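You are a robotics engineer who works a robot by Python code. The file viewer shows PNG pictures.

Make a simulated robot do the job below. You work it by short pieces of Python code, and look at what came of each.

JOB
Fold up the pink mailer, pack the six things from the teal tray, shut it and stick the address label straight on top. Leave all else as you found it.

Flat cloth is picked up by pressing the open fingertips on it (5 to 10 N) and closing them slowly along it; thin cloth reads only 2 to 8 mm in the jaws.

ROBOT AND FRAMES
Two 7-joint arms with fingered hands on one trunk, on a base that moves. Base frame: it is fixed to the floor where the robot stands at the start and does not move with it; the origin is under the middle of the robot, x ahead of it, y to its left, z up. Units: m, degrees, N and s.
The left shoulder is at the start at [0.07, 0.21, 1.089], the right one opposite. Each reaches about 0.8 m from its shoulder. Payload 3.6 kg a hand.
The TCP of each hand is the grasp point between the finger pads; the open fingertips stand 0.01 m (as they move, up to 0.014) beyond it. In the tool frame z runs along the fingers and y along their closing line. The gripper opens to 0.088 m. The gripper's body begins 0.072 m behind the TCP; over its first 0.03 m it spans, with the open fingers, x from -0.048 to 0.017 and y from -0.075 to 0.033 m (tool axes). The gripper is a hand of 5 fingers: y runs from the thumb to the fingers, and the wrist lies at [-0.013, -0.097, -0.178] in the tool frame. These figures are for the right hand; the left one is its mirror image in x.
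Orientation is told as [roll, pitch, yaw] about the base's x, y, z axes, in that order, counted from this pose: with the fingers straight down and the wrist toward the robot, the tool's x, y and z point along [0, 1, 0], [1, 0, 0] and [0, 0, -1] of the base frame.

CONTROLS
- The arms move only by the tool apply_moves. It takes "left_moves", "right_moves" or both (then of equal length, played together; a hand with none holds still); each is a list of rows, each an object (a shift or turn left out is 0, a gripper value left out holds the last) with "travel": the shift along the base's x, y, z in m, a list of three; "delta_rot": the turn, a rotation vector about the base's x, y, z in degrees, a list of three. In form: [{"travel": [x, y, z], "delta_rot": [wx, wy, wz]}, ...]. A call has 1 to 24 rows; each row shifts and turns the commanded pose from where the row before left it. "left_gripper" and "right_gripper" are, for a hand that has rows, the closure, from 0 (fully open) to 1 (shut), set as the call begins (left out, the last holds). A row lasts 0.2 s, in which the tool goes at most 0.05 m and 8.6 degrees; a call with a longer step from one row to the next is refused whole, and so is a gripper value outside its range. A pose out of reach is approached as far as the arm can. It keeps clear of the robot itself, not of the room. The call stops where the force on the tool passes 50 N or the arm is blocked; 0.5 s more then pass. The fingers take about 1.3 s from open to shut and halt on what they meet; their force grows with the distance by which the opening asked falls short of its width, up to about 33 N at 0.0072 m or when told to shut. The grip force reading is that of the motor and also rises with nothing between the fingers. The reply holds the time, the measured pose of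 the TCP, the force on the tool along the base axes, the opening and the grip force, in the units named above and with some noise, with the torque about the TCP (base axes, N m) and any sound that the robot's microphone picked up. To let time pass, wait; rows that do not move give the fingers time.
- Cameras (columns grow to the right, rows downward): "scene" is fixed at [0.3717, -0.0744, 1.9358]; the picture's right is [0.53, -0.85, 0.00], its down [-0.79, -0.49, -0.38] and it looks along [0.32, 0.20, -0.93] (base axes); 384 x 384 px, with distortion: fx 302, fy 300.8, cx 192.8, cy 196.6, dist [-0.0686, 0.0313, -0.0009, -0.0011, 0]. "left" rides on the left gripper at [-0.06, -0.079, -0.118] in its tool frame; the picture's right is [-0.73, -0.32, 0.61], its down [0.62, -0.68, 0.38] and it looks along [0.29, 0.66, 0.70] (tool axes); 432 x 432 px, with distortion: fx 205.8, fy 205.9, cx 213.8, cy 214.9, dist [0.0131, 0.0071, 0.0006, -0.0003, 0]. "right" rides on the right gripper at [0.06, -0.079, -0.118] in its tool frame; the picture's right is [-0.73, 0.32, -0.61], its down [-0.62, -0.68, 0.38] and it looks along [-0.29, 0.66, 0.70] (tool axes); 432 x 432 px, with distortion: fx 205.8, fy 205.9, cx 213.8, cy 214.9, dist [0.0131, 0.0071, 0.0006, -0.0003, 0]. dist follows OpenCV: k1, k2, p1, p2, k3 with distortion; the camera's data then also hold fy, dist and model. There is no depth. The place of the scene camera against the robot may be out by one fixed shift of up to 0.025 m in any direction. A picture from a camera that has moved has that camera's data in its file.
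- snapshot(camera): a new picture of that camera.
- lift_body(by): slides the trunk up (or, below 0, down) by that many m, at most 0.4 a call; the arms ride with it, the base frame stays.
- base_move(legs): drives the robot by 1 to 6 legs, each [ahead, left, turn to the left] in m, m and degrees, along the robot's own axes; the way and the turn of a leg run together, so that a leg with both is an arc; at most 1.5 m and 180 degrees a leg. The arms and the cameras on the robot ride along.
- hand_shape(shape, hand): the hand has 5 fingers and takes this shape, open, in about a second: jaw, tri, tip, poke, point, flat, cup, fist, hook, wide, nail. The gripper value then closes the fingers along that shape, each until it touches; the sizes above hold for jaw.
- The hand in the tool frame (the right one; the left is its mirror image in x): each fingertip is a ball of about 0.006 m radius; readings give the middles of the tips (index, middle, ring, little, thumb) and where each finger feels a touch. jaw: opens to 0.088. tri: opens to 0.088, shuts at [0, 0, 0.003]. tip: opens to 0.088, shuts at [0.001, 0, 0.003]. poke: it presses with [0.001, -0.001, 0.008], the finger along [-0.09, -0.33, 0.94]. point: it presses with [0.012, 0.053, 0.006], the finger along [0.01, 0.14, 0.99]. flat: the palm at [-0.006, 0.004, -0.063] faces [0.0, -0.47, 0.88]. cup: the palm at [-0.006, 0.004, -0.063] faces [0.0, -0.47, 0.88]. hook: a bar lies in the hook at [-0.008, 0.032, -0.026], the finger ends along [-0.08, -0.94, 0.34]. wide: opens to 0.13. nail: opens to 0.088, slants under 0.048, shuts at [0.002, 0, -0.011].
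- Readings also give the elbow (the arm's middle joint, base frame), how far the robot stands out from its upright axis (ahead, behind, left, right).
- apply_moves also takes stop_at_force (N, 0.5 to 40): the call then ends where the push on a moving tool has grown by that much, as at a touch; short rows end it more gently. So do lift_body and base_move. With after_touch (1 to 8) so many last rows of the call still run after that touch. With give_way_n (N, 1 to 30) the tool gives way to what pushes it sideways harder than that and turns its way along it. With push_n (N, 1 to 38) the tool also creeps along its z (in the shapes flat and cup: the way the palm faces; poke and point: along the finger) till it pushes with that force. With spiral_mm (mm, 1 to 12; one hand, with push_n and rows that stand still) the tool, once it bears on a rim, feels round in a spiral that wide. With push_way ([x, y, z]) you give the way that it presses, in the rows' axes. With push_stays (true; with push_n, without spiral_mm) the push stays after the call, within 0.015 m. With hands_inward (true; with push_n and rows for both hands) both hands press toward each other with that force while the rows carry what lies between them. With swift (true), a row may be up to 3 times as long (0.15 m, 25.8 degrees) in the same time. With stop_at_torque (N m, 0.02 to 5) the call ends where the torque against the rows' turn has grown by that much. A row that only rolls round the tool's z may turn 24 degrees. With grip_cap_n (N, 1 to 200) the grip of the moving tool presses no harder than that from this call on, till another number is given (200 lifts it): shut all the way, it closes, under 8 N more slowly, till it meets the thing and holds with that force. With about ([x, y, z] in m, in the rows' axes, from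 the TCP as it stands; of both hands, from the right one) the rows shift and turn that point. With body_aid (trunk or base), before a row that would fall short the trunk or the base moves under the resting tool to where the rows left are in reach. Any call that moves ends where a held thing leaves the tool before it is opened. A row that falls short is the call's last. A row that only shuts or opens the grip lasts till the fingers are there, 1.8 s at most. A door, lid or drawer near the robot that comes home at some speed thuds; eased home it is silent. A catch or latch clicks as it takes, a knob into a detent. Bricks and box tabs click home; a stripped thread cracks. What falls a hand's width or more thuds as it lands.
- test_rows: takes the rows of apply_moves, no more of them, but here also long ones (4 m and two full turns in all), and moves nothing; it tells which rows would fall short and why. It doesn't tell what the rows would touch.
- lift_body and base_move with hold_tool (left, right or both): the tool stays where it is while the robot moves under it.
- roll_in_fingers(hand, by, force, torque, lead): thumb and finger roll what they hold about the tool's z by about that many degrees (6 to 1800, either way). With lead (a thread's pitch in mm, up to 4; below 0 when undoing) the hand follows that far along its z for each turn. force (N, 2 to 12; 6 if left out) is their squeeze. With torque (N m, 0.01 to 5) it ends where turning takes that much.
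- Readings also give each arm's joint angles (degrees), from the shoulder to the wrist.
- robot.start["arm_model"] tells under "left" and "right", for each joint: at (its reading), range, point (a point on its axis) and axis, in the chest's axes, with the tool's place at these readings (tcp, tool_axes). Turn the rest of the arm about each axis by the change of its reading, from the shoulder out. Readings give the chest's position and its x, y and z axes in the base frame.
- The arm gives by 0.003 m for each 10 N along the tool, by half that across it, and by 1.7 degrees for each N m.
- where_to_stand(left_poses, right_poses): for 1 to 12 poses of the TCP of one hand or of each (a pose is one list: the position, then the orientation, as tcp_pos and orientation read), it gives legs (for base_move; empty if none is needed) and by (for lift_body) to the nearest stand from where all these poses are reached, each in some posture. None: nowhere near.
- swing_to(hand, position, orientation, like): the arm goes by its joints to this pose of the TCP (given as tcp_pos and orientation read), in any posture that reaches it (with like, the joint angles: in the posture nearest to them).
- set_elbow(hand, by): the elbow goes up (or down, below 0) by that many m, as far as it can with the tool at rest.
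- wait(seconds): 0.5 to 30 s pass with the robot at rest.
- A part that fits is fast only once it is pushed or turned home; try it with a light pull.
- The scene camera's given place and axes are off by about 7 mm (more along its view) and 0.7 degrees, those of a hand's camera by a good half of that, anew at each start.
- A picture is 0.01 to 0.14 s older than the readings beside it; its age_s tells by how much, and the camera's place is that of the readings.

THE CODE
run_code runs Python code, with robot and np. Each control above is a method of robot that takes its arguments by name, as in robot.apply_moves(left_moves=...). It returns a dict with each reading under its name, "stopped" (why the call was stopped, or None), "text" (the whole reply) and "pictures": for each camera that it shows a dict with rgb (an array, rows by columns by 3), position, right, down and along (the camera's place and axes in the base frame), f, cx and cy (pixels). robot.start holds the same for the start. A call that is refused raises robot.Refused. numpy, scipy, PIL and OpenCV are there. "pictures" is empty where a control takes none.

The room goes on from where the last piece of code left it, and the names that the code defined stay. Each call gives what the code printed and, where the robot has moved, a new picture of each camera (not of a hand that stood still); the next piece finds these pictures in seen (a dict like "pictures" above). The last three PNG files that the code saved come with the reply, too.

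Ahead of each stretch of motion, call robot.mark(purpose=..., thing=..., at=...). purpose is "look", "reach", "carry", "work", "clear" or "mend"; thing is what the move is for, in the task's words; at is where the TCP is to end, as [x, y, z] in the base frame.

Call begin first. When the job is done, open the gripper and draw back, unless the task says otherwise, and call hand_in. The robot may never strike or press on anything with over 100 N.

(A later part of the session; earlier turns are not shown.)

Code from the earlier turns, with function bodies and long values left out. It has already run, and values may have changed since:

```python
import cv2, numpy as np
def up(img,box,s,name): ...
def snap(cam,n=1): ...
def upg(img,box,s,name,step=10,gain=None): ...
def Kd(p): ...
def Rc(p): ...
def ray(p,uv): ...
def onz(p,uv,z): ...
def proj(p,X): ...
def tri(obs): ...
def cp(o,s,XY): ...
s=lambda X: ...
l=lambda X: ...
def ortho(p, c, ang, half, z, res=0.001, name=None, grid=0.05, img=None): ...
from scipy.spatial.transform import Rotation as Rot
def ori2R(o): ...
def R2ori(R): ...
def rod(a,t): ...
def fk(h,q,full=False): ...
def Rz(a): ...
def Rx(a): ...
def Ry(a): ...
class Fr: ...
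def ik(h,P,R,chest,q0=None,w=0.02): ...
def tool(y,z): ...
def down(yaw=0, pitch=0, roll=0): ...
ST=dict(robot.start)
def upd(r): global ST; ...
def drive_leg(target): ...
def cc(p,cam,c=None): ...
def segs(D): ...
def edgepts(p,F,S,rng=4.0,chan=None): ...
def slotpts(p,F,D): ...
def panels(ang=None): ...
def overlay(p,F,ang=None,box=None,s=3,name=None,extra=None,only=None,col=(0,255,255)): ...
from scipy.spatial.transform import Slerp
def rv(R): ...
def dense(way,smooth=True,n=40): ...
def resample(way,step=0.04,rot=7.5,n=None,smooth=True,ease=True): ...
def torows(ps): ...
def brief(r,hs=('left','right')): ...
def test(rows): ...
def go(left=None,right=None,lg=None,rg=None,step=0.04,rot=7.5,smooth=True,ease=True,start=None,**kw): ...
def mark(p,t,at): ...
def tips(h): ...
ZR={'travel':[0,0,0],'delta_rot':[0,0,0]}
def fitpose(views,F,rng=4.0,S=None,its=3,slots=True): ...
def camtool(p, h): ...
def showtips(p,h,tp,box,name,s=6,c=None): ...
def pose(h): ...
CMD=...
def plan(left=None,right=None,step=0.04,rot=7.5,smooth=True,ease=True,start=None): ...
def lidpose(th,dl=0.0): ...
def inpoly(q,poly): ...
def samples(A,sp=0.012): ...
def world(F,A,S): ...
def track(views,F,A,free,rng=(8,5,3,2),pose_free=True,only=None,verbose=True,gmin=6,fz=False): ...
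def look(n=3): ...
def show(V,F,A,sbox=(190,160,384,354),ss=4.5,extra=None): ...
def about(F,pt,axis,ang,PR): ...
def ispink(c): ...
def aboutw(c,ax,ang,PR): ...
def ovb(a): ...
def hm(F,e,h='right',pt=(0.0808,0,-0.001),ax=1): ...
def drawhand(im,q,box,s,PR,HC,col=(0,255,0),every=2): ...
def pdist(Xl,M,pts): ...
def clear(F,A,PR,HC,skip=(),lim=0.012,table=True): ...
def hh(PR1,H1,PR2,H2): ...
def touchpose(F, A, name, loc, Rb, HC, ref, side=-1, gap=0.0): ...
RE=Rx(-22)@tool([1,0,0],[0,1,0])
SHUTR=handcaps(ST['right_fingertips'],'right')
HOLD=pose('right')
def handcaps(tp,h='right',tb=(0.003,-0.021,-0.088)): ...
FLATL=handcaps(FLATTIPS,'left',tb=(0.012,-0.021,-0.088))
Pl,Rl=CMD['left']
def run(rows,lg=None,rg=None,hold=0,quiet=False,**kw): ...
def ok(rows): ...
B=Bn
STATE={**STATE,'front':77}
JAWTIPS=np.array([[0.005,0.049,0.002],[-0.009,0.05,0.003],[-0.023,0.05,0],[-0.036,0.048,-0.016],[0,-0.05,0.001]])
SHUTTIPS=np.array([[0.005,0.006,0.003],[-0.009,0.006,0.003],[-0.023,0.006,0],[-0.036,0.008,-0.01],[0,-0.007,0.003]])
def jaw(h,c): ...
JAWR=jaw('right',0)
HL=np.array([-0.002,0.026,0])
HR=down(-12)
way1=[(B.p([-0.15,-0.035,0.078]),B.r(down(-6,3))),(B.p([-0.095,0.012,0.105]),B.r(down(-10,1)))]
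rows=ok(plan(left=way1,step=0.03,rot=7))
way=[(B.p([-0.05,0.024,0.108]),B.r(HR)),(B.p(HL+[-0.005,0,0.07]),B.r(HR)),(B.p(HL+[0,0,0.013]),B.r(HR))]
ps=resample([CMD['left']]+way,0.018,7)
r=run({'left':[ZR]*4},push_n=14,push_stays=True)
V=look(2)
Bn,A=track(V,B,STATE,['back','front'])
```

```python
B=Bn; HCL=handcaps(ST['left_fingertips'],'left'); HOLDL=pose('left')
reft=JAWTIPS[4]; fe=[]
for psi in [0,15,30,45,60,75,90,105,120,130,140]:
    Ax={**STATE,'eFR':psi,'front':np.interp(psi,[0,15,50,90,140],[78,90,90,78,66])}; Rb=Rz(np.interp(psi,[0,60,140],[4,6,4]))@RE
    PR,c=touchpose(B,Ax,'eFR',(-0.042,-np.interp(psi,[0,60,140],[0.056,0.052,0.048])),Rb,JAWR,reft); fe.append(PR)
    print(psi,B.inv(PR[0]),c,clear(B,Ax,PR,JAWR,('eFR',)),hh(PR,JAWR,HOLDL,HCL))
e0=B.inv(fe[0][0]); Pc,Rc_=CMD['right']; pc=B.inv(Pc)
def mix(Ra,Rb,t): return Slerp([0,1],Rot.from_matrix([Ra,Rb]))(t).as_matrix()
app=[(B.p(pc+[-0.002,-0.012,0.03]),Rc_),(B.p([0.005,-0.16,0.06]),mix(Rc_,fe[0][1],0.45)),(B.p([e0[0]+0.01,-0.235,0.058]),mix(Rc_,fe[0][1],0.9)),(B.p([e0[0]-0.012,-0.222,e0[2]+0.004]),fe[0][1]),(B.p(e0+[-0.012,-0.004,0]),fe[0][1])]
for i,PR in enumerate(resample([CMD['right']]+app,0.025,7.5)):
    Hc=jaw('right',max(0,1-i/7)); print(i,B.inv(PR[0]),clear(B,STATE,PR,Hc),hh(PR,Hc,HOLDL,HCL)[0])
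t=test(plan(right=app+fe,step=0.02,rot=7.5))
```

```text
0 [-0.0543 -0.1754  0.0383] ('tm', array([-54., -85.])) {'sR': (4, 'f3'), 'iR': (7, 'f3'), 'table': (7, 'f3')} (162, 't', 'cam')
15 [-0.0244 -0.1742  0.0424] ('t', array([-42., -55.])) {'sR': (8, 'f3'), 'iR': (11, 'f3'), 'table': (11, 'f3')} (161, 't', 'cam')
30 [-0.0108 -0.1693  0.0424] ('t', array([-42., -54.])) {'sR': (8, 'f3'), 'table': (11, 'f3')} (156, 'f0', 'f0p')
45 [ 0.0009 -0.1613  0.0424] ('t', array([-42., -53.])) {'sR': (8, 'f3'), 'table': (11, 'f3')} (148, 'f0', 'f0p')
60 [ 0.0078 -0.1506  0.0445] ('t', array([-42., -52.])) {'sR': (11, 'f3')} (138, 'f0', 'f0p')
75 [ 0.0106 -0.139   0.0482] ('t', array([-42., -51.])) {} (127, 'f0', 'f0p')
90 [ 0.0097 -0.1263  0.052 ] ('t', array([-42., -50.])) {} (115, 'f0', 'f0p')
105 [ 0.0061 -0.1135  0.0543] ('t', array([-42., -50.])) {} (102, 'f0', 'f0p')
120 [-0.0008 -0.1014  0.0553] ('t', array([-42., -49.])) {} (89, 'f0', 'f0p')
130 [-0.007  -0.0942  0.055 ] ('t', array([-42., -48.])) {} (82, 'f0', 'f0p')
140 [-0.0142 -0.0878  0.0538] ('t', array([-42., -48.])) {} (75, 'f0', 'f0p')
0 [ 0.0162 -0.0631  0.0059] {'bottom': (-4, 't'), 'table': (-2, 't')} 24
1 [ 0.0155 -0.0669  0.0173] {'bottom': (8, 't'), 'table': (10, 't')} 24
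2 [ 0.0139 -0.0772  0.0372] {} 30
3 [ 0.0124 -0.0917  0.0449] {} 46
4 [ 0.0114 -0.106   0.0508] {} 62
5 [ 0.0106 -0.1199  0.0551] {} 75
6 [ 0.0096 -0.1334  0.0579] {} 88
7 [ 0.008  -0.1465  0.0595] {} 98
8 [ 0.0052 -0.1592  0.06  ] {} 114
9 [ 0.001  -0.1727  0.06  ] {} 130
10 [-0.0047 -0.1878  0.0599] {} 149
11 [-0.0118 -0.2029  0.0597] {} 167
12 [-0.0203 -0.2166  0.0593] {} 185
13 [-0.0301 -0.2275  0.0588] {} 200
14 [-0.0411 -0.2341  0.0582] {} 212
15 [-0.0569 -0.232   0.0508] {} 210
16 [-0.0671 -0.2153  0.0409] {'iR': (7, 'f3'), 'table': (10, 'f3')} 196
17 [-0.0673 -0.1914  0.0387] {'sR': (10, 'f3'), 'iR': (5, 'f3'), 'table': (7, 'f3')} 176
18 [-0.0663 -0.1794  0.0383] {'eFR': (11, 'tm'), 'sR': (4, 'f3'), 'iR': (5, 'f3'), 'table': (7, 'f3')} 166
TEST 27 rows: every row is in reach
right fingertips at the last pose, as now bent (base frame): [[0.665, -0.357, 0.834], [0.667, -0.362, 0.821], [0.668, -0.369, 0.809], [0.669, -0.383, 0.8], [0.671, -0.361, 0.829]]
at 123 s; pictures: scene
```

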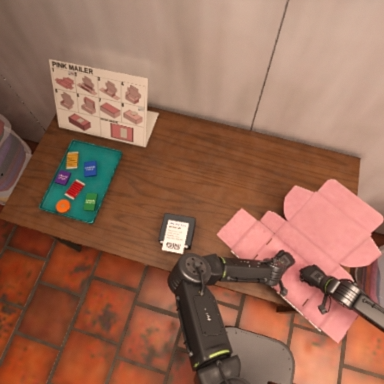

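```python
fe=[]
for psi in [0,15,30,45,60,75,90,105,120,130,140]:
    Ax={**STATE,'eFR':psi,'front':np.interp(psi,[0,15,50,90,140],[78,90,90,78,66])}; Rb=Rz(np.interp(psi,[0,60,140],[4,6,4]))@RE
    PR,c=touchpose(B,Ax,'eFR',(-np.interp(psi,[0,60,140],[0.049,0.047,0.041]),-np.interp(psi,[0,60,140],[0.056,0.052,0.048])),Rb,JAWR,reft); fe.append(PR)
e0=B.inv(fe[0][0])
app=app[:3]+[(B.p([e0[0]-0.011,-0.222,e0[2]+0.004]),fe[0][1]),(B.p(e0+[-0.010,-0.004,0]),fe[0][1])]
mark('reach','pink mailer (front right ear)',app[-1][0])
r=run(ok(plan(right=app,step=0.028,rot=8)),rg=0.0); assert not r['bad']
print(B.inv(tips('right')))
assert 'right_touch' not in r and np.linalg.norm(r['right_wrist_force'])<2 and r['right_opening']>0.078
mark('work','pink mailer (fold the front right ear in)',fe[-1][0])
r=run(ok(plan(right=fe,step=0.016,rot=6)),hold=3)
print(B.R.T@r['right_mean force'],B.inv(tips('right')))
V=look(2); Bn,A=track(V,B,{**STATE,'front':68,'eFR':135},['back','front','eFR'],rng=(14,8,5,3,2)); show(V,Bn,A)
```

```text
TEST 17 rows: every row is in reach
right fingertips at the last pose, as now bent (base frame): [[0.597, -0.437, 0.826], [0.599, -0.441, 0.812], [0.6, -0.449, 0.8], [0.6, -0.463, 0.792], [0.602, -0.441, 0.82]]
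t 127.6 stopped: None
  right [0.6008, -0.4393, 0.8231] [68.1, 0.4, -7.4] F [-1.5, -0.5, 0.5] M [0.0, 0.05, 0.04] open 0.087 grip 0.0 q [-36.9, 23.3, -18.5, 116.6, 17.4, -2.0, 65.6]
  | left_touch: [[-0.006, -0.0013, 0.0015], [0.0054, -0.0082, 0.0045], [0.0207, 0.0011, 0.006], -, -]
  | right joints allow a turn about the tool's z of: [140.0, -290.0]
  err right [ 2.1  0.  -5. ] [ 0.1  0.1 -0. ]
[[-0.0163 -0.1714  0.0433]
 [-0.014  -0.176   0.0301]
 [-0.0135 -0.1839  0.0187]
 [-0.0145 -0.2041  0.0108]
 [-0.1136 -0.1819  0.0401]]
TEST 11 rows: every row is in reach
right fingertips at the last pose, as now bent (base frame): [[0.717, -0.362, 0.832], [0.718, -0.367, 0.819], [0.717, -0.375, 0.808], [0.712, -0.395, 0.801], [0.619, -0.353, 0.829]]
t 130.9 stopped: None
  right [0.6691, -0.3613, 0.8285] [68.0, 0.1, -7.1] F [0.3, -1.0, 0.6] M [-0.03, -0.01, 0.03] open 0.0797 grip 0.1 q [-20.1, 12.8, -22.3, 108.7, 15.1, -13.1, 64.3]
  | left_mean force: [1.41, -1.42, 14.96]
  | left_touch: [[-0.0055, -0.0015, 0.0012], [0.0042, -0.008, 0.0053], [0.0203, 0.0008, 0.0045], -, -]
  | right_mean force: [0.14, -0.67, 0.39]
  | right_touch: [-, -, -, -, [0.0044, -0.0558, 0.0062]]
  | right joints allow a turn about the tool's z of: [40.0, -290.0]
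  err right [ 1.  -1.6 -7.7] [ 0.  -0.1  0.5]
[ 0.2694 -0.6292  0.39  ] [[ 0.0348 -0.0812  0.0483]
 [ 0.0372 -0.0858  0.0352]
 [ 0.0378 -0.0937  0.0238]
 [ 0.037  -0.1139  0.0159]
 [-0.0622 -0.0919  0.0448]]
track [-0.1319 -0.0095] -27.8 {'back': 50.7, 'front': 68.5, 'eFR': 142.9} med 0.42 [166, 33, 122]
at 135 s; pictures: scene, right, left, a.png, b.png, c.png
```

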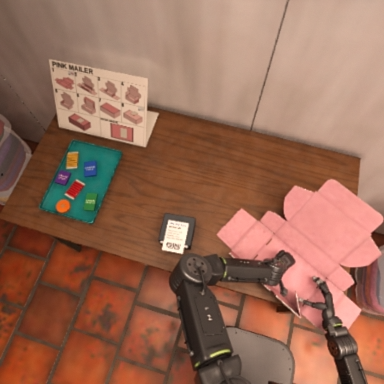

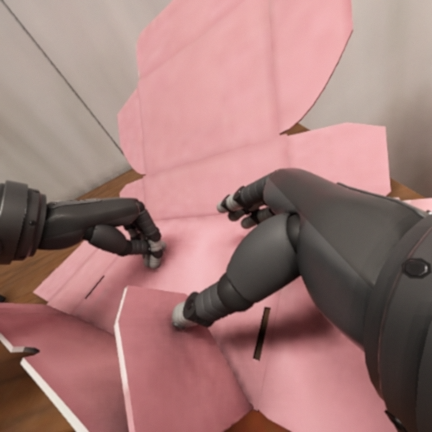

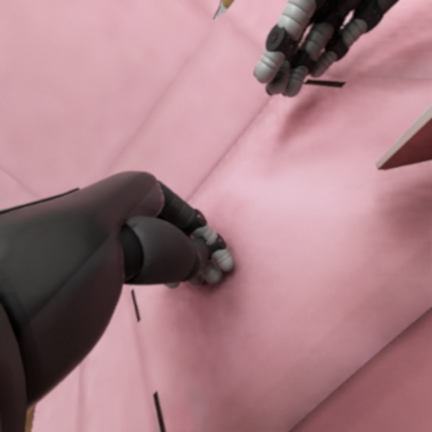

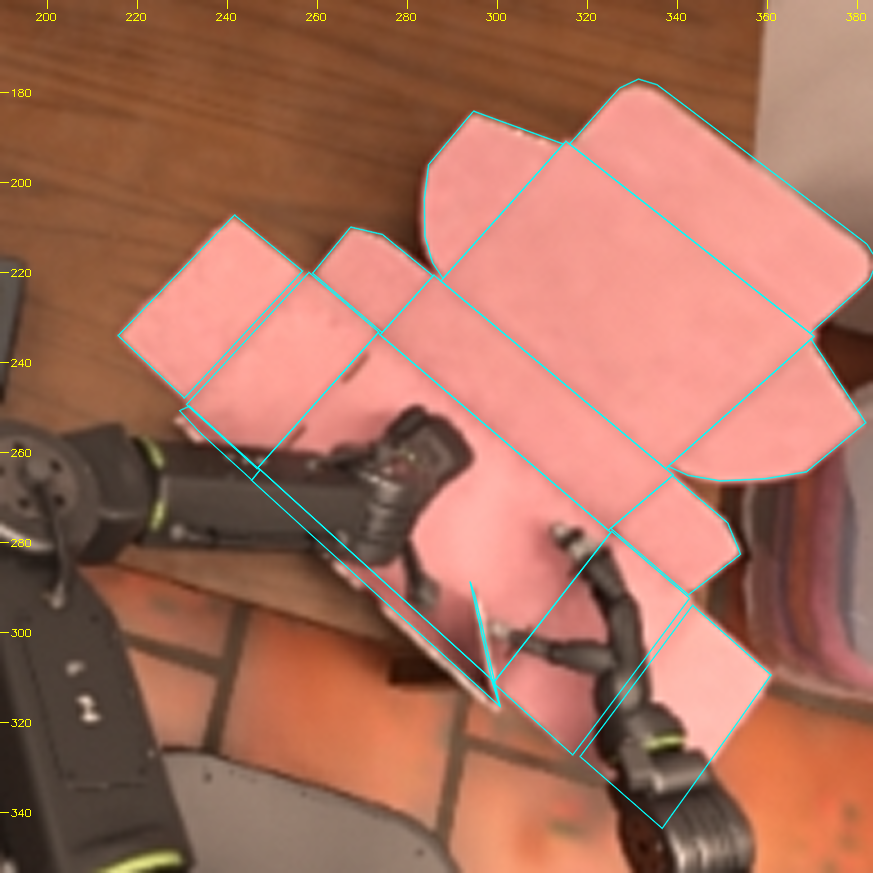

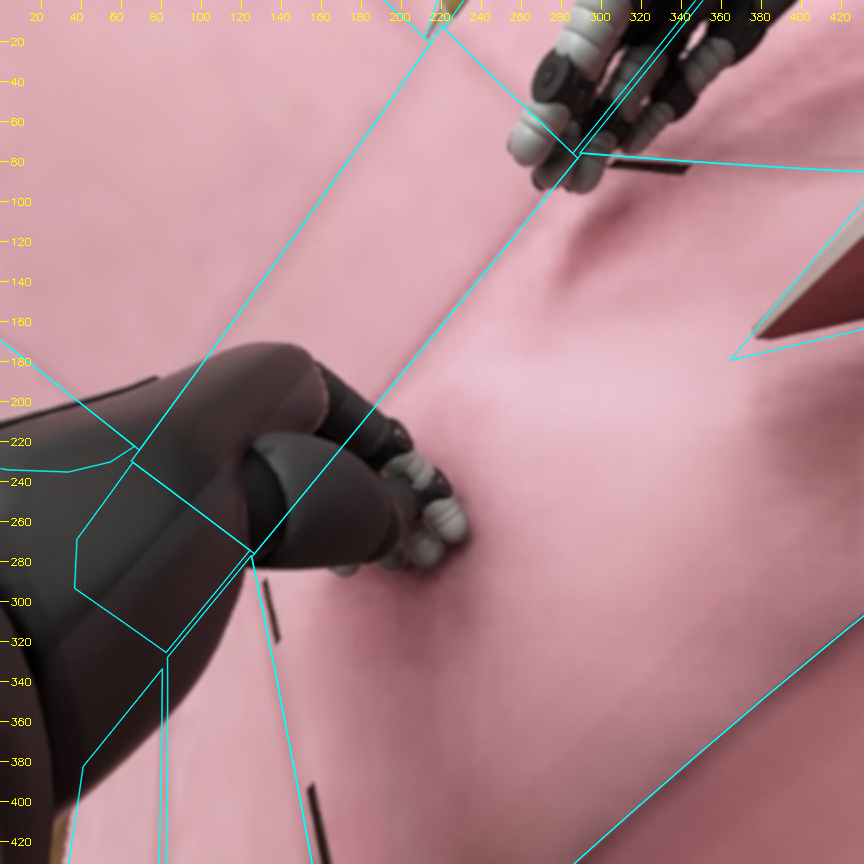

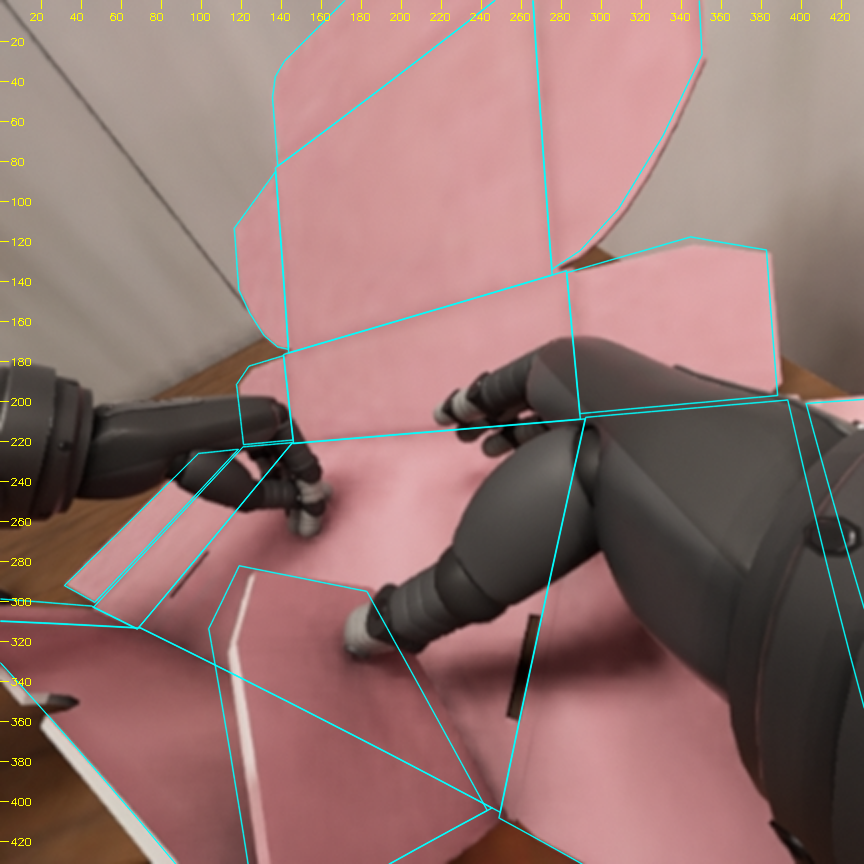

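```python
CMD['right']=pose('right'); B=Bn
HCL=handcaps(ST['left_fingertips'],'left'); HOLDL=pose('left'); print(ST['left_fingertips'],B.inv(HOLDL[0]))
Pc,Rc_=CMD['right']; pc=B.inv(Pc)
way=[(B.p(pc+[0.022,-0.04,0.004]),Rc_),(B.p([0.03,-0.19,0.052]),Rc_),(B.p([0.06,-0.232,0.054]),B.r(RE))]
for i,PR in enumerate(resample([CMD['right']]+way,0.02,7.5)): print(i,B.inv(PR[0]),clear(B,{**STATE,'eFR':80},PR,JAWR,('eFR',)))
mark('clear','pink mailer (front right ear)',way[-1][0])
r=run(ok(plan(right=way,step=0.025))); 
V=look(2); Bn,A=track(V,B,{**STATE,'eFR':80},['back','front','eFR'],rng=(14,8,5,3,2)); show(V,Bn,A)
```

```text
[[-0.005, -0.0046, -0.001], [0.0087, -0.0059, -0.0009], [0.0233, 0.0012, -0.0013], [0.0362, 0.0039, -0.011], [0.0002, 0.0176, -0.0078]] [0.0013 0.024  0.0052]
0 [-0.0121 -0.0889  0.0451] {'bottom': (11, 'f3')}
1 [-0.0073 -0.0964  0.046 ] {}
2 [ 0.0018 -0.1119  0.0477] {}
3 [ 0.0095 -0.1281  0.0491] {}
4 [ 0.0155 -0.1451  0.0501] {}
5 [ 0.0207 -0.1624  0.0508] {}
6 [ 0.0261 -0.1795  0.0515] {}
7 [ 0.0329 -0.1962  0.0523] {'eBR': (11, 'f2')}
8 [ 0.0425 -0.2114  0.053 ] {}
9 [ 0.0539 -0.2253  0.0537] {}
10 [ 0.06  -0.232  0.054] {}
TEST 8 rows: every row is in reach
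right fingertips at the last pose, as now bent (base frame): [[0.758, -0.52, 0.841], [0.759, -0.526, 0.828], [0.757, -0.534, 0.816], [0.751, -0.553, 0.81], [0.666, -0.504, 0.839]]
t 140.8 stopped: None
  right [0.7104, -0.5156, 0.8387] [68.0, 0.3, -11.7] F [-0.1, -0.2, -0.3] M [0.03, 0.01, 0.0] open 0.0872 grip 0.0 q [-26.9, 36.8, -12.3, 111.3, 30.2, -2.7, 72.4]
  | left_touch: [[-0.0061, -0.0026, 0.0006], [0.0054, -0.0082, 0.0053], [0.0202, -0.0003, 0.0047], -, -]
  | right joints allow a turn about the tool's z of: [200.0, -310.0]
  err right [-2.2  0.8  0.3] [-0.   0.1 -0. ]
track [-0.1318 -0.0091] -27.5 {'back': 50.7, 'front': 78.1, 'eFR': 66.1} med 0.33 [174, 34, 154]
at 141 s; pictures: scene, right, a.png, b.png, c.png
```

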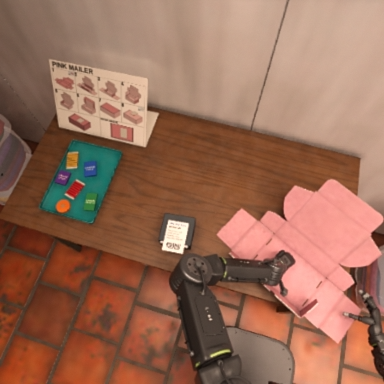

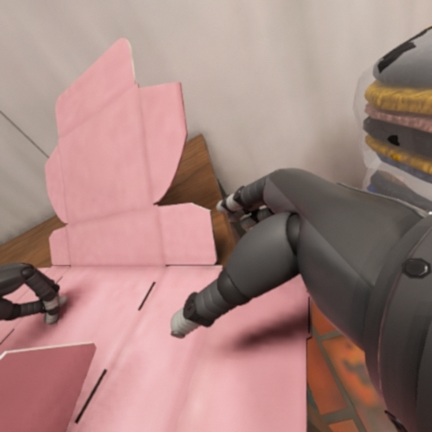

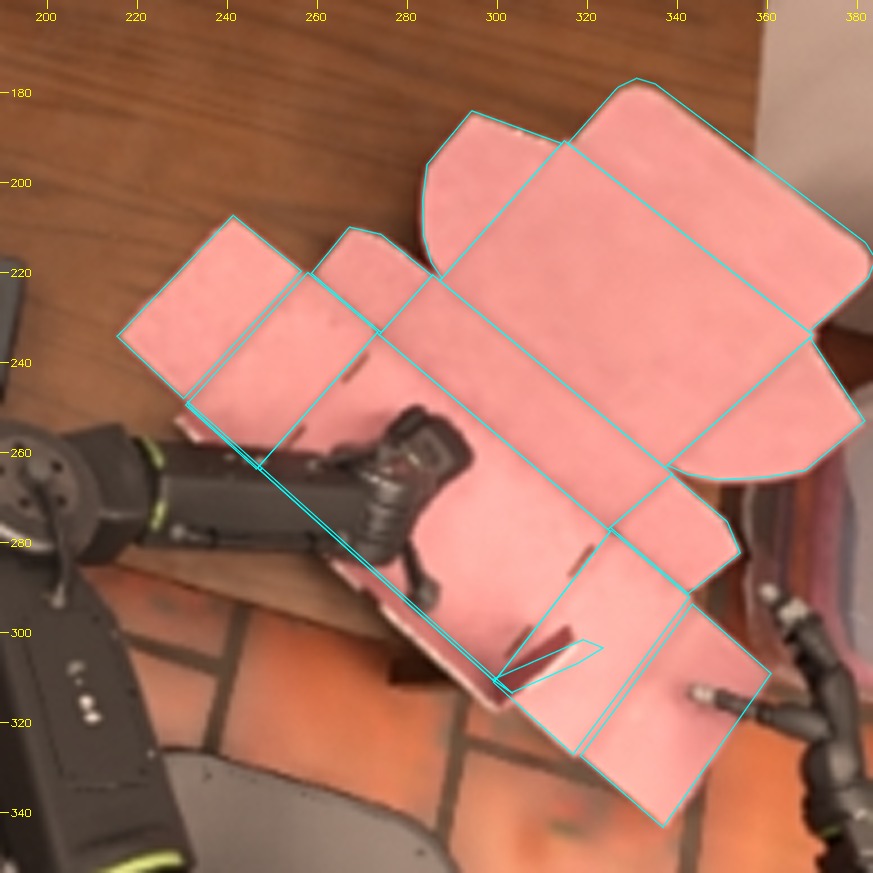

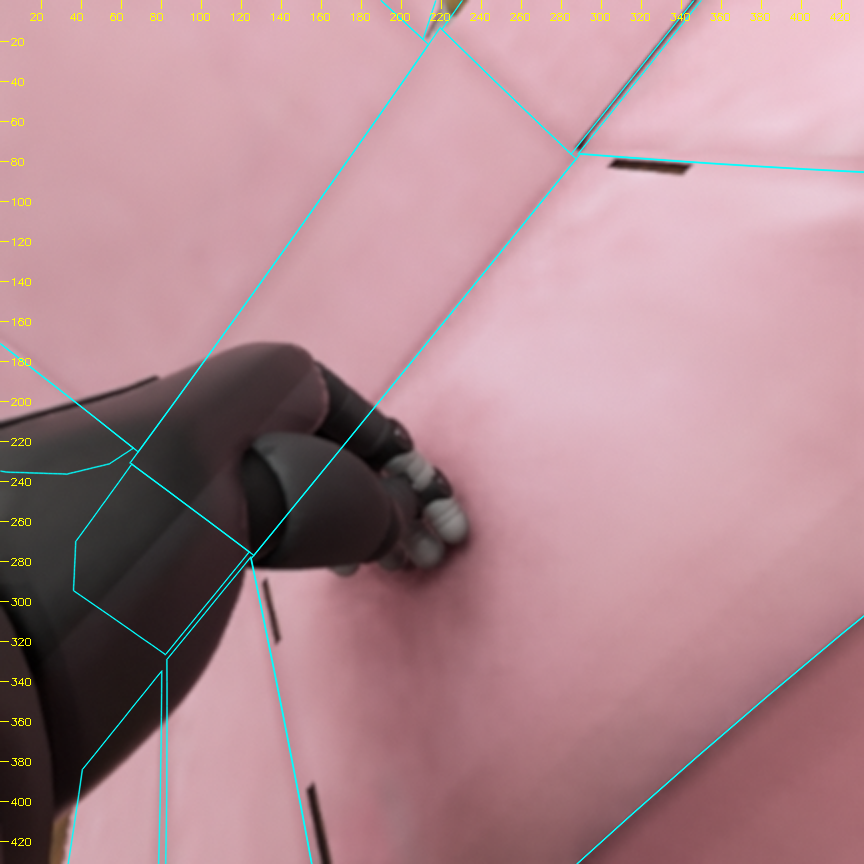

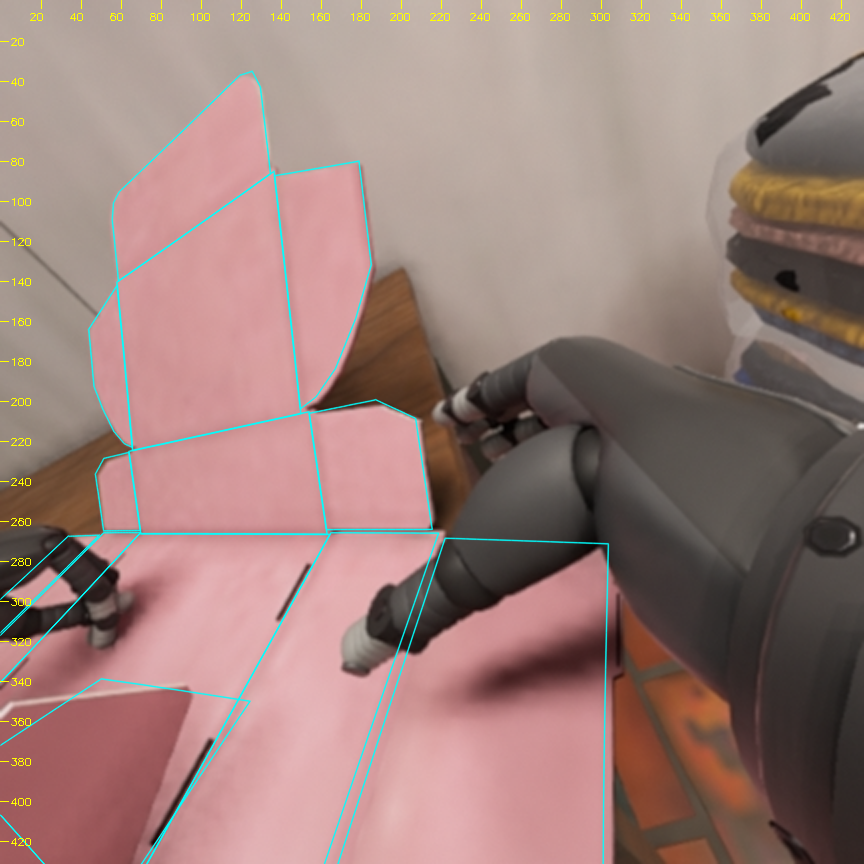

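```python
Bn,A=track(V,B,{**STATE,'front':63,'eFR':80},['back','front','eFR'],rng=(8,5,3,2)); show(V,Bn,A,sbox=(215,230,345,340),ss=8)
```

```text
track [-0.1318 -0.0092] -27.6 {'back': 50.7, 'front': 62.7, 'eFR': 82.6} med 0.34 [189, 38, 154]
at 141 s; pictures: a.png, b.png, c.png
```

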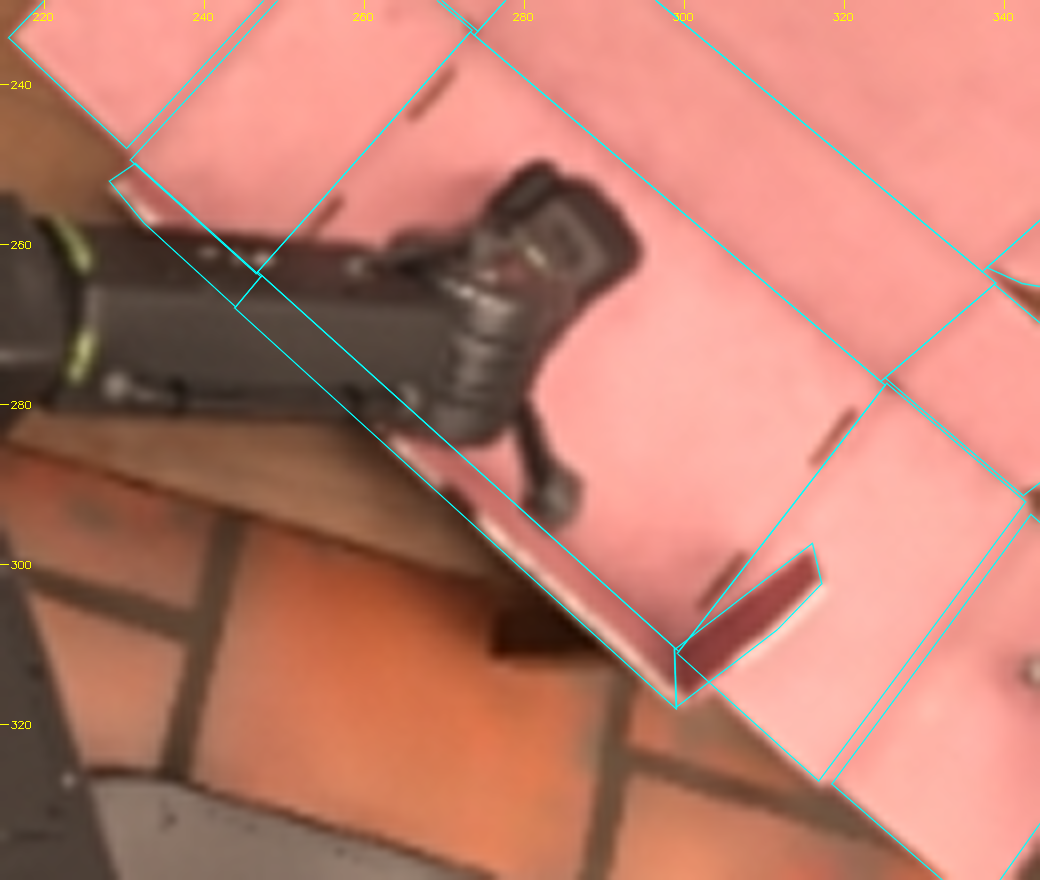

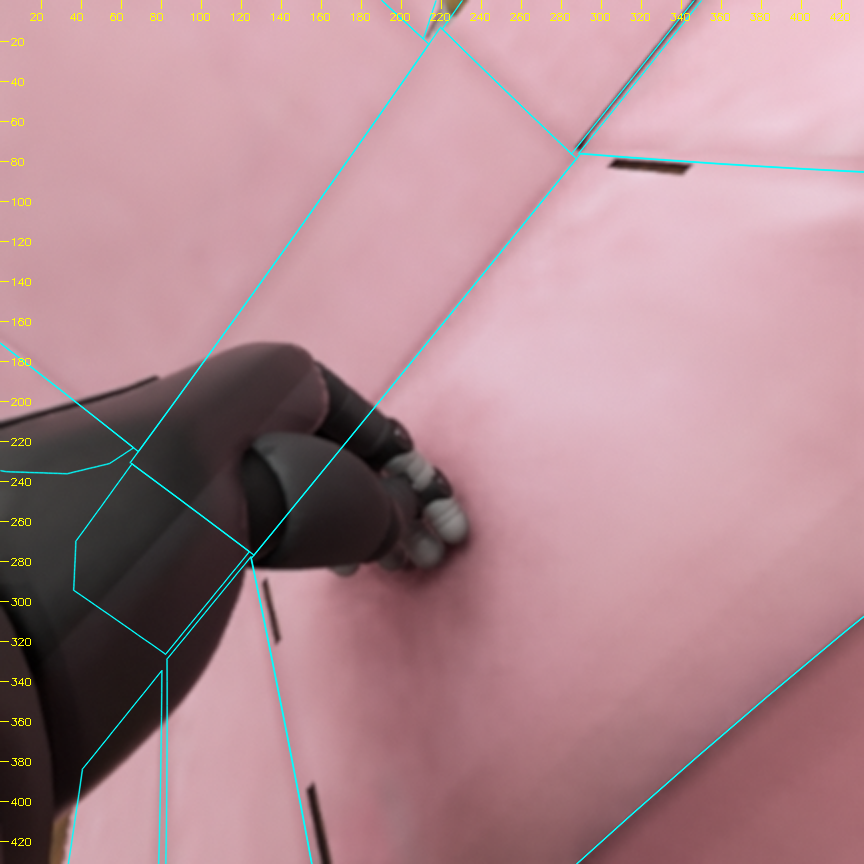

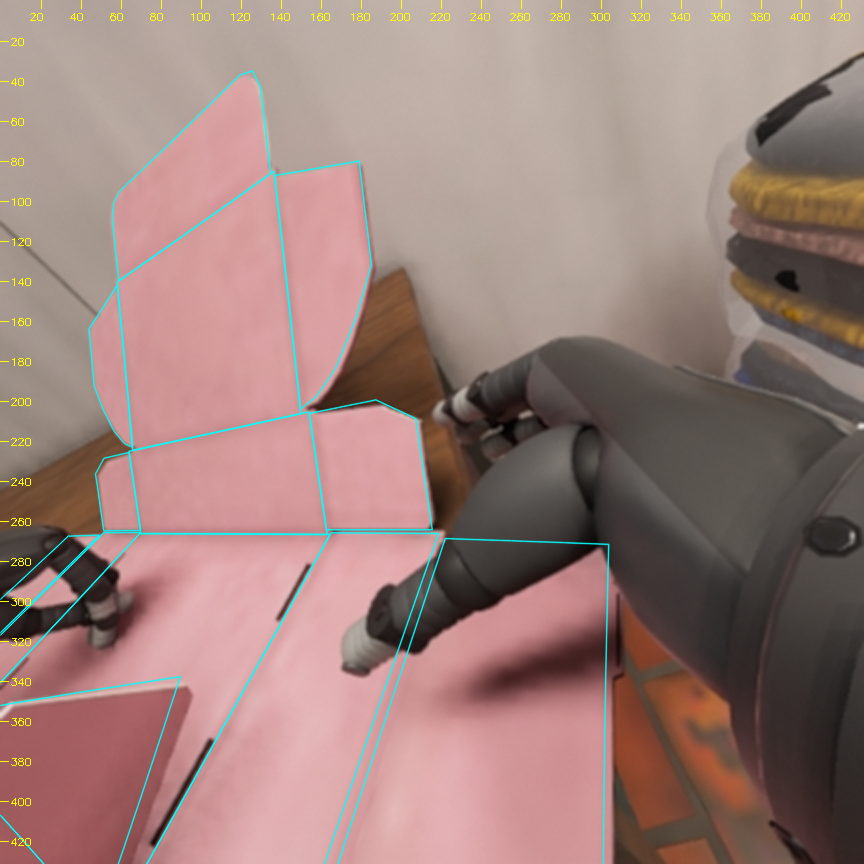

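```python
B=Bn; STATE={**STATE,'back':50.7,'front':62.7,'eFR':82.6}
be=[]; spec=[(51,0),(65,2),(80,5),(91,12),(91,30),(90,50),(87,70),(82,88),(80,100)]
for th,psi in spec:
    Ax={**STATE,'eBR':psi,'back':th}; Rb=Rz(np.interp(psi,[0,60,100],[-12,-6,0]))@RE
    PR,c=touchpose(B,Ax,'eBR',(np.interp(th,[51,80],[0.062,0.049]),-np.interp(psi,[0,50,100],[0.056,0.050,0.044])),Rb,JAWR,reft); be.append(PR)
    print(th,psi,B.inv(PR[0]),c,clear(B,Ax,PR,JAWR,('eBR',)),hh(PR,JAWR,HOLDL,HCL))
for th,psi,c_ in [(82,105,0.45),(85,120,0.6),(87,138,0.72)]:
    Ax={**STATE,'eBR':psi,'back':th}; Hc=jaw('right',c_); rt=JAWTIPS[4]+(SHUTTIPS[4]-JAWTIPS[4])*c_
    PR,c=touchpose(B,Ax,'eBR',(0.047,-0.046),RE,Hc,rt); print(th,psi,c_,B.inv(PR[0]),c,clear(B,Ax,PR,Hc,('eBR',),lim=0.03),hh(PR,Hc,HOLDL,HCL))
e0=B.inv(be[0][0])
app=[(B.p([e0[0]-0.02,-0.236,0.05]),be[0][1]),(B.p([e0[0]+0.014,-0.222,e0[2]-0.004]),be[0][1]),(B.p(e0+[0.013,-0.002,-0.004]),be[0][1])]
for i,PR in enumerate(resample([CMD['right']]+app,0.02,7.5)): print(i,B.inv(PR[0]),clear(B,STATE,PR,JAWR))
t=test(plan(right=app+be,step=0.02,rot=7.5))
```

```text
51 0 [ 0.1837 -0.1893  0.0363] ('tm', array([ 68., -81.])) {} (204, 't', 'f0p')
65 2 [ 0.1681 -0.1895  0.0439] ('tm', array([ 64., -81.])) {} (197, 't', 'palm')
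80 5 [ 0.1476 -0.1893  0.047 ] ('tm', array([ 59., -81.])) {} (187, 't', 'palm')
91 12 [ 0.1268 -0.1876  0.0493] ('tm', array([ 60., -80.])) {} (179, 't', 'palm')
91 30 [ 0.1099 -0.1801  0.049 ] ('t', array([ 49., -52.])) {} (168, 't', 'palm')
90 50 [ 0.0972 -0.1673  0.0494] ('t', array([ 49., -50.])) {} (155, 't', 'palm')
87 70 [ 0.0912 -0.1506  0.0515] ('t', array([ 49., -48.])) {} (140, 't', 'palm')
82 88 [ 0.0929 -0.1341  0.0552] ('t', array([ 49., -45.])) {} (125, 't', 'palm')
80 100 [ 0.0953 -0.1232  0.0564] ('t', array([ 49., -44.])) {} (117, 't', 'palm')
82 105 0.45 [ 0.0719 -0.1196  0.0537] ('t', array([ 47., -46.])) {'back': (5, 'f0'), 'lid': (14, 'f0'), 'dR': (15, 'f0p'), 'sR': (26, 'f3'), 'table': (21, 'f3')} (112, 't', 'palm')
85 120 0.6 [ 0.0532 -0.1292  0.0525] ('f0', array([56., -7.])) {'bottom': (27, 'f2'), 'back': (3, 'f0'), 'lid': (19, 'f0'), 'dR': (15, 'f0m'), 'sR': (17, 'f3'), 'table': (20, 'f3')} (120, 't', 'palm')
87 138 0.72 [ 0.0448 -0.1142  0.0509] ('f0', array([ 53., -23.])) {'bottom': (19, 'f3'), 'back': (4, 'f1m'), 'lid': (14, 'f0m'), 'dR': (12, 'f0p'), 'eFR': (23, 'tm'), 'sR': (15, 'f3'), 'table': (18, 'f3')} (106, 't', 'palm')
0 [ 0.0594 -0.2325  0.054 ] {}
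1 [ 0.069  -0.2349  0.054 ] {}
2 [ 0.0884 -0.2385  0.0538] {}
3 [ 0.1081 -0.2404  0.0533] {}
4 [ 0.1279 -0.2404  0.0525] {}
5 [ 0.1475 -0.2387  0.0513] {}
6 [ 0.1669 -0.2353  0.0494] {}
7 [ 0.1839 -0.23    0.041 ] {}
8 [ 0.1981 -0.2207  0.0323] {}
9 [ 0.1982 -0.2011  0.0323] {}
10 [ 0.1967 -0.1913  0.0323] {}
TEST 18 rows: every row is in reach
right fingertips at the last pose, as now bent (base frame): [[0.815, -0.42, 0.843], [0.816, -0.426, 0.83], [0.814, -0.434, 0.819], [0.808, -0.453, 0.812], [0.718, -0.404, 0.84]]
at 141 s; pictures: scene
```

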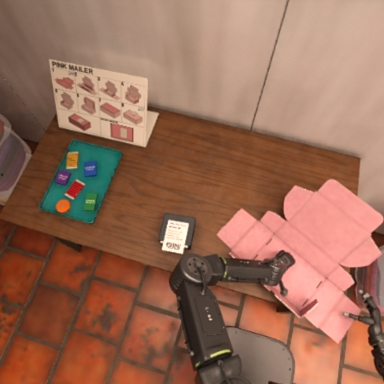

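```python
be[0]=(be[0][0]+[0,0,0.006],be[0][1]); e0=B.inv(be[0][0])
app=[(B.p([e0[0]-0.02,-0.236,0.05]),be[0][1]),(B.p([e0[0]+0.016,-0.222,e0[2]]),be[0][1]),(B.p(e0+[0.016,-0.002,-0.002]),be[0][1])]
mark('reach','pink mailer (back right ear)',app[-1][0])
r=run(ok(plan(right=app,step=0.028))); assert not r['bad']
print(B.inv(tips('right')))
assert 'right_touch' not in r and np.linalg.norm(r['right_wrist_force'])<2
mark('work','pink mailer (fold the back right ear in)',B.p([0.069,-0.094,0.052]))
r=run(ok(plan(right=be[1:-1]+[(B.p([0.088,-0.121,0.055]),B.r(RE))],step=0.016,rot=6)))
print(B.inv(tips('right')))
V=look(2); Bn,A=track(V,B,{**STATE,'back':80,'lid':0,'eBR':100},['back','lid','front','eFR','eBR'],rng=(14,8,5,3,2)); show(V,Bn,A)
```

```text
TEST 8 rows: every row is in reach
right fingertips at the last pose, as now bent (base frame): [[0.902, -0.518, 0.827], [0.901, -0.523, 0.814], [0.898, -0.531, 0.803], [0.888, -0.548, 0.796], [0.811, -0.481, 0.824]]
t 142.9 stopped: None
  right [0.8575, -0.5028, 0.8231] [68.0, 0.4, -23.8] F [0.2, 0.3, 0.4] M [0.0, -0.04, -0.01] open 0.0872 grip 0.1 q [-2.7, 23.9, -12.0, 89.6, 23.9, -9.8, 75.5]
  | left_touch: [[-0.0057, -0.0022, -0.0005], [0.0046, -0.008, 0.0052], [0.0198, -0.0002, 0.0047], -, -]
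  | right joints allow a turn about the tool's z of: [170.0, -100.0]
  err right [-0.5  0.  -0.7] [-0.   0.3 -0.2]
[[ 0.2467 -0.1972  0.0426]
 [ 0.2476 -0.2023  0.0295]
 [ 0.2459 -0.2101  0.0181]
 [ 0.2393 -0.2293  0.0103]
 [ 0.1497 -0.1799  0.0397]]
TEST 11 rows: every row is in reach
right fingertips at the last pose, as now bent (base frame): [[0.809, -0.417, 0.842], [0.809, -0.422, 0.829], [0.808, -0.43, 0.817], [0.802, -0.449, 0.81], [0.712, -0.4, 0.839]]
t 145.6 stopped: None
  right [0.7616, -0.4098, 0.8381] [67.7, 0.2, -11.8] F [-0.7, -1.0, -0.1] M [-0.01, 0.01, -0.02] open 0.0812 grip 0.1 q [-10.1, 20.0, -18.4, 103.1, 20.8, -14.5, 70.6]
  | left_touch: [[-0.0057, -0.0024, -0.0005], [0.0051, -0.008, 0.005], [0.0195, 0.0, 0.0042], -, -]
  | right_touch: [-, -, -, -, [0.0016, -0.0505, 0.0058]]
  | right joints allow a turn about the tool's z of: [190.0, -310.0]
  err right [-1.4  1.5 -1.3] [-0.2  0.2 -0.3]
[[ 0.1341 -0.1157  0.0568]
 [ 0.136  -0.1206  0.0436]
 [ 0.136  -0.1285  0.0323]
 [ 0.1334 -0.1487  0.0245]
 [ 0.0354 -0.1184  0.0538]]
track [-0.1315 -0.0087] -27.3 {'back': 70.7, 'lid': 14.4, 'front': 62.7, 'eFR': 83.4, 'eBR': 95.8} med 0.35 [178, 46, 72]
at 146 s; pictures: scene, right, a.png, b.png, c.png
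```

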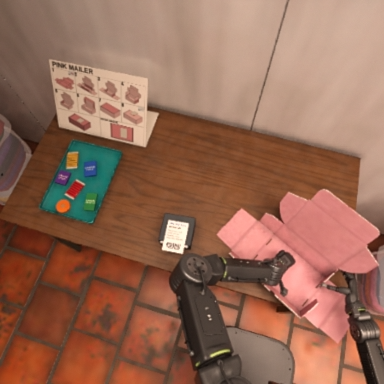

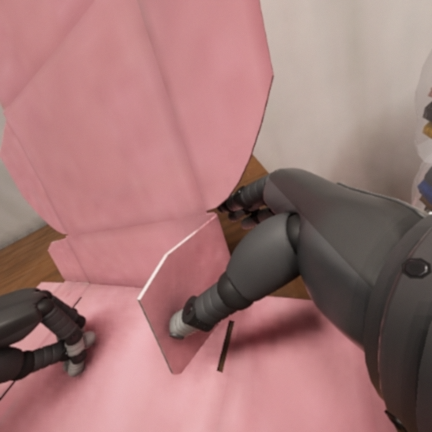

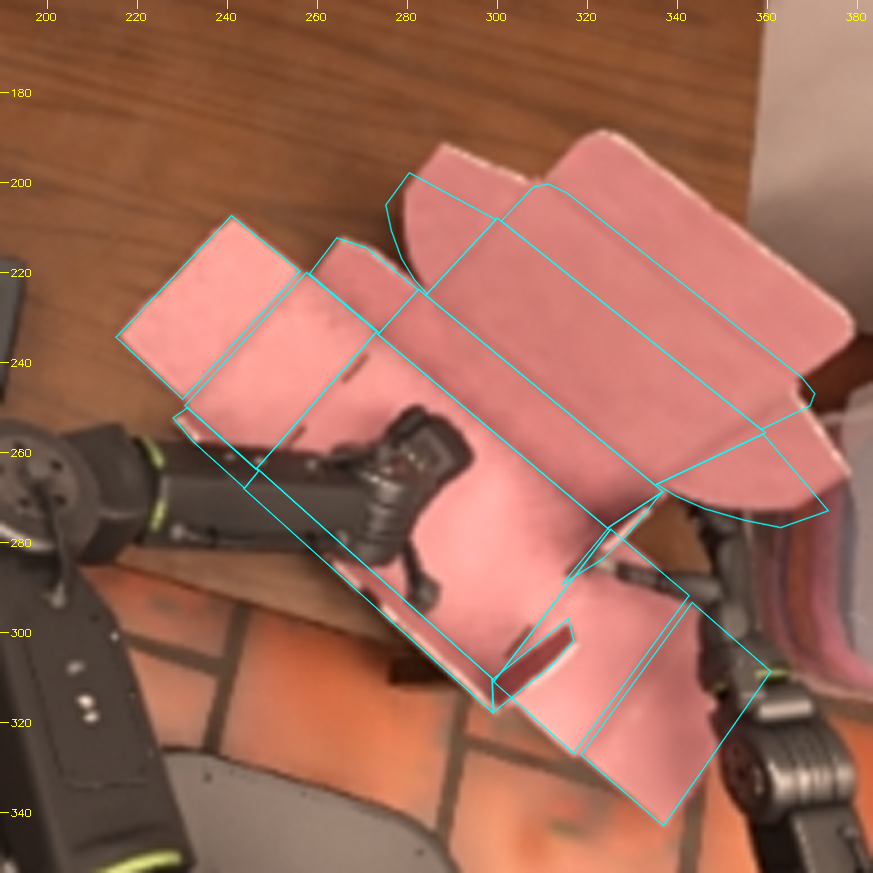

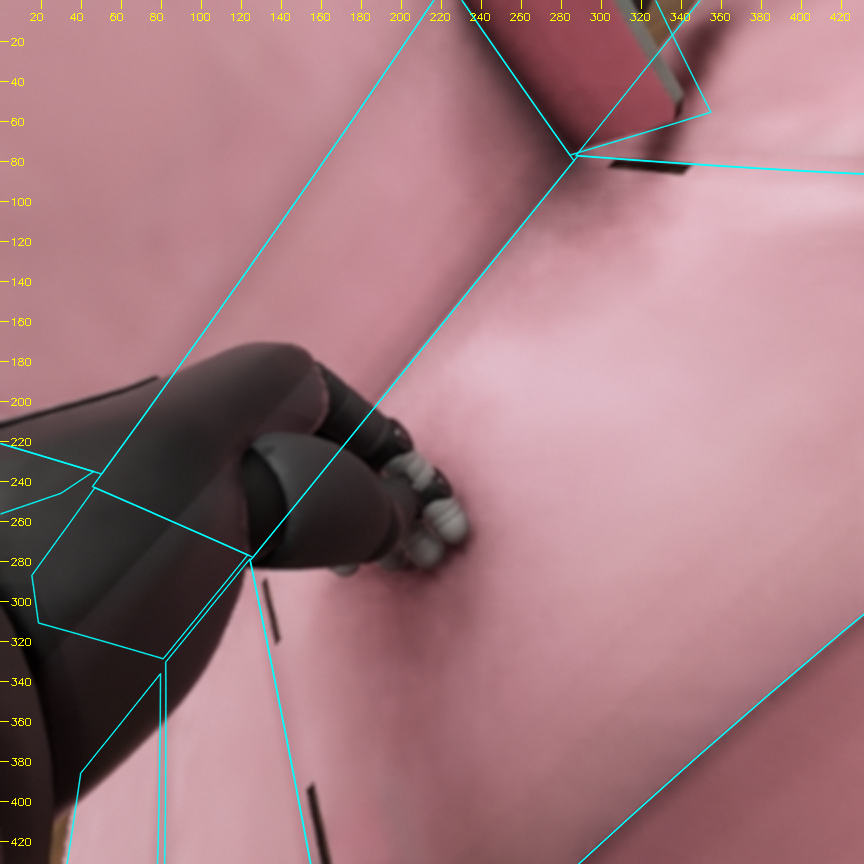

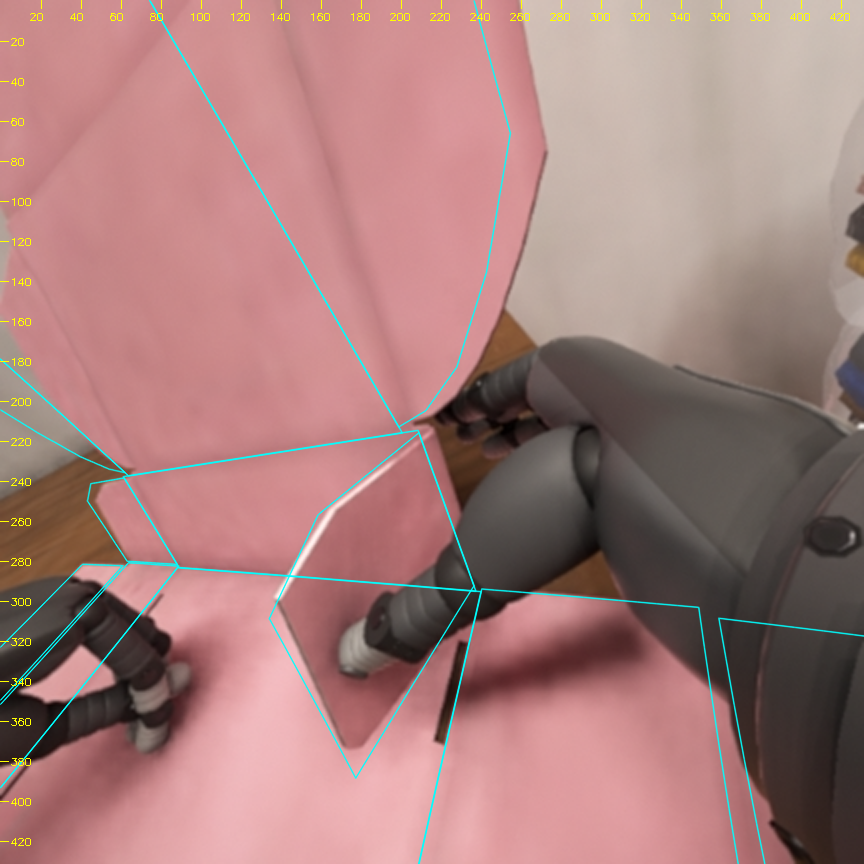

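```python
r=run(ok(plan(right=[(B.p([0.070,-0.111,0.053]),B.r(RE))],step=0.005,ease=False)),rg=0.5)
print(B.inv(tips('right')))
r=run(ok(plan(right=[(B.p([0.070,-0.094,0.052]),B.r(RE))],step=0.005,ease=False)),rg=0.65,hold=2)
print(B.inv(tips('right')),B.R.T@r['right_mean force'])
V=look(2); Bn,A=track(V,B,{**STATE,'back':86,'lid':0,'eBR':136},['back','front','eFR','eBR'],rng=(14,8,5,3,2)); show(V,Bn,A)
```

```text
TEST 5 rows: every row is in reach
right fingertips at the last pose, as now bent (base frame): [[0.793, -0.403, 0.84], [0.794, -0.409, 0.827], [0.792, -0.417, 0.815], [0.786, -0.436, 0.808], [0.695, -0.387, 0.837]]
t 147.3 stopped: None
  right [0.7449, -0.3961, 0.8367] [67.7, 0.1, -11.9] F [0.4, -1.3, 1.7] M [0.0, -0.03, 0.01] open 0.0296 grip 3.8 q [-12.2, 16.5, -18.1, 104.3, 18.0, -15.1, 69.3]
  | left_touch: [[-0.0058, -0.0009, -0.0004], [0.0046, -0.0079, 0.0051], [0.0201, 0.0003, 0.0053], -, -]
  | right_touch: [[0.0046, 0.017, 0.0021], [-0.009, 0.0162, 0.0015], -, -, [0.0015, -0.0018, 0.0024]]
  | right joints allow a turn about the tool's z of: [70.0, -300.0]
  err right [-0.1 -0.1 -0.9] [-0.3  0.  -0.3]
[[ 0.0914 -0.1063  0.0556]
 [ 0.0902 -0.1128  0.0429]
 [ 0.0944 -0.1197  0.0316]
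 [ 0.0949 -0.1336  0.0239]
 [ 0.0643 -0.1118  0.0535]]
TEST 4 rows: every row is in reach
right fingertips at the last pose, as now bent (base frame): [[0.77, -0.381, 0.839], [0.767, -0.386, 0.826], [0.765, -0.393, 0.815], [0.761, -0.407, 0.807], [0.735, -0.376, 0.835]]
t 149.5 stopped: None
  right [0.7501, -0.3821, 0.8349] [67.7, 0.1, -11.9] F [2.3, -1.9, -0.5] M [0.0, -0.04, -0.02] open 0.0311 grip 0.0 q [-10.6, 13.9, -18.6, 102.5, 16.8, -15.6, 68.6]
  | left_mean force: [0.95, -0.63, 14.57]
  | left_touch: [[-0.0059, -0.0021, 0.0001], [0.0052, -0.0081, 0.0058], [0.0197, -0.0006, 0.0049], -, -]
  | right_mean force: [1.28, -2.4, -0.09]
  | right_touch: [[0.0062, 0.0186, 0.0039], [-0.0087, 0.0182, 0.003], -, [-0.0353, 0.0157, -0.0097], [0.0004, -0.0131, 0.0048]]
  | right joints allow a turn about the tool's z of: [70.0, -300.0]
  err right [ 0.6  0.7 -1.2] [-0.2 -0.  -0.4]
[[ 0.095  -0.0882  0.0549]
 [ 0.0933 -0.0942  0.0416]
 [ 0.0933 -0.1023  0.0293]
 [ 0.0913 -0.1161  0.023 ]
 [ 0.0541 -0.091   0.0503]] [ 1.7285 -2.1002 -0.09  ]
track [-0.1319 -0.0091] -27.5 {'back': 84.0, 'front': 62.8, 'eFR': 83.6, 'eBR': 136.1} med 0.44 [236, 51, 65]
at 149 s; pictures: scene, right, a.png, b.png, c.png
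```

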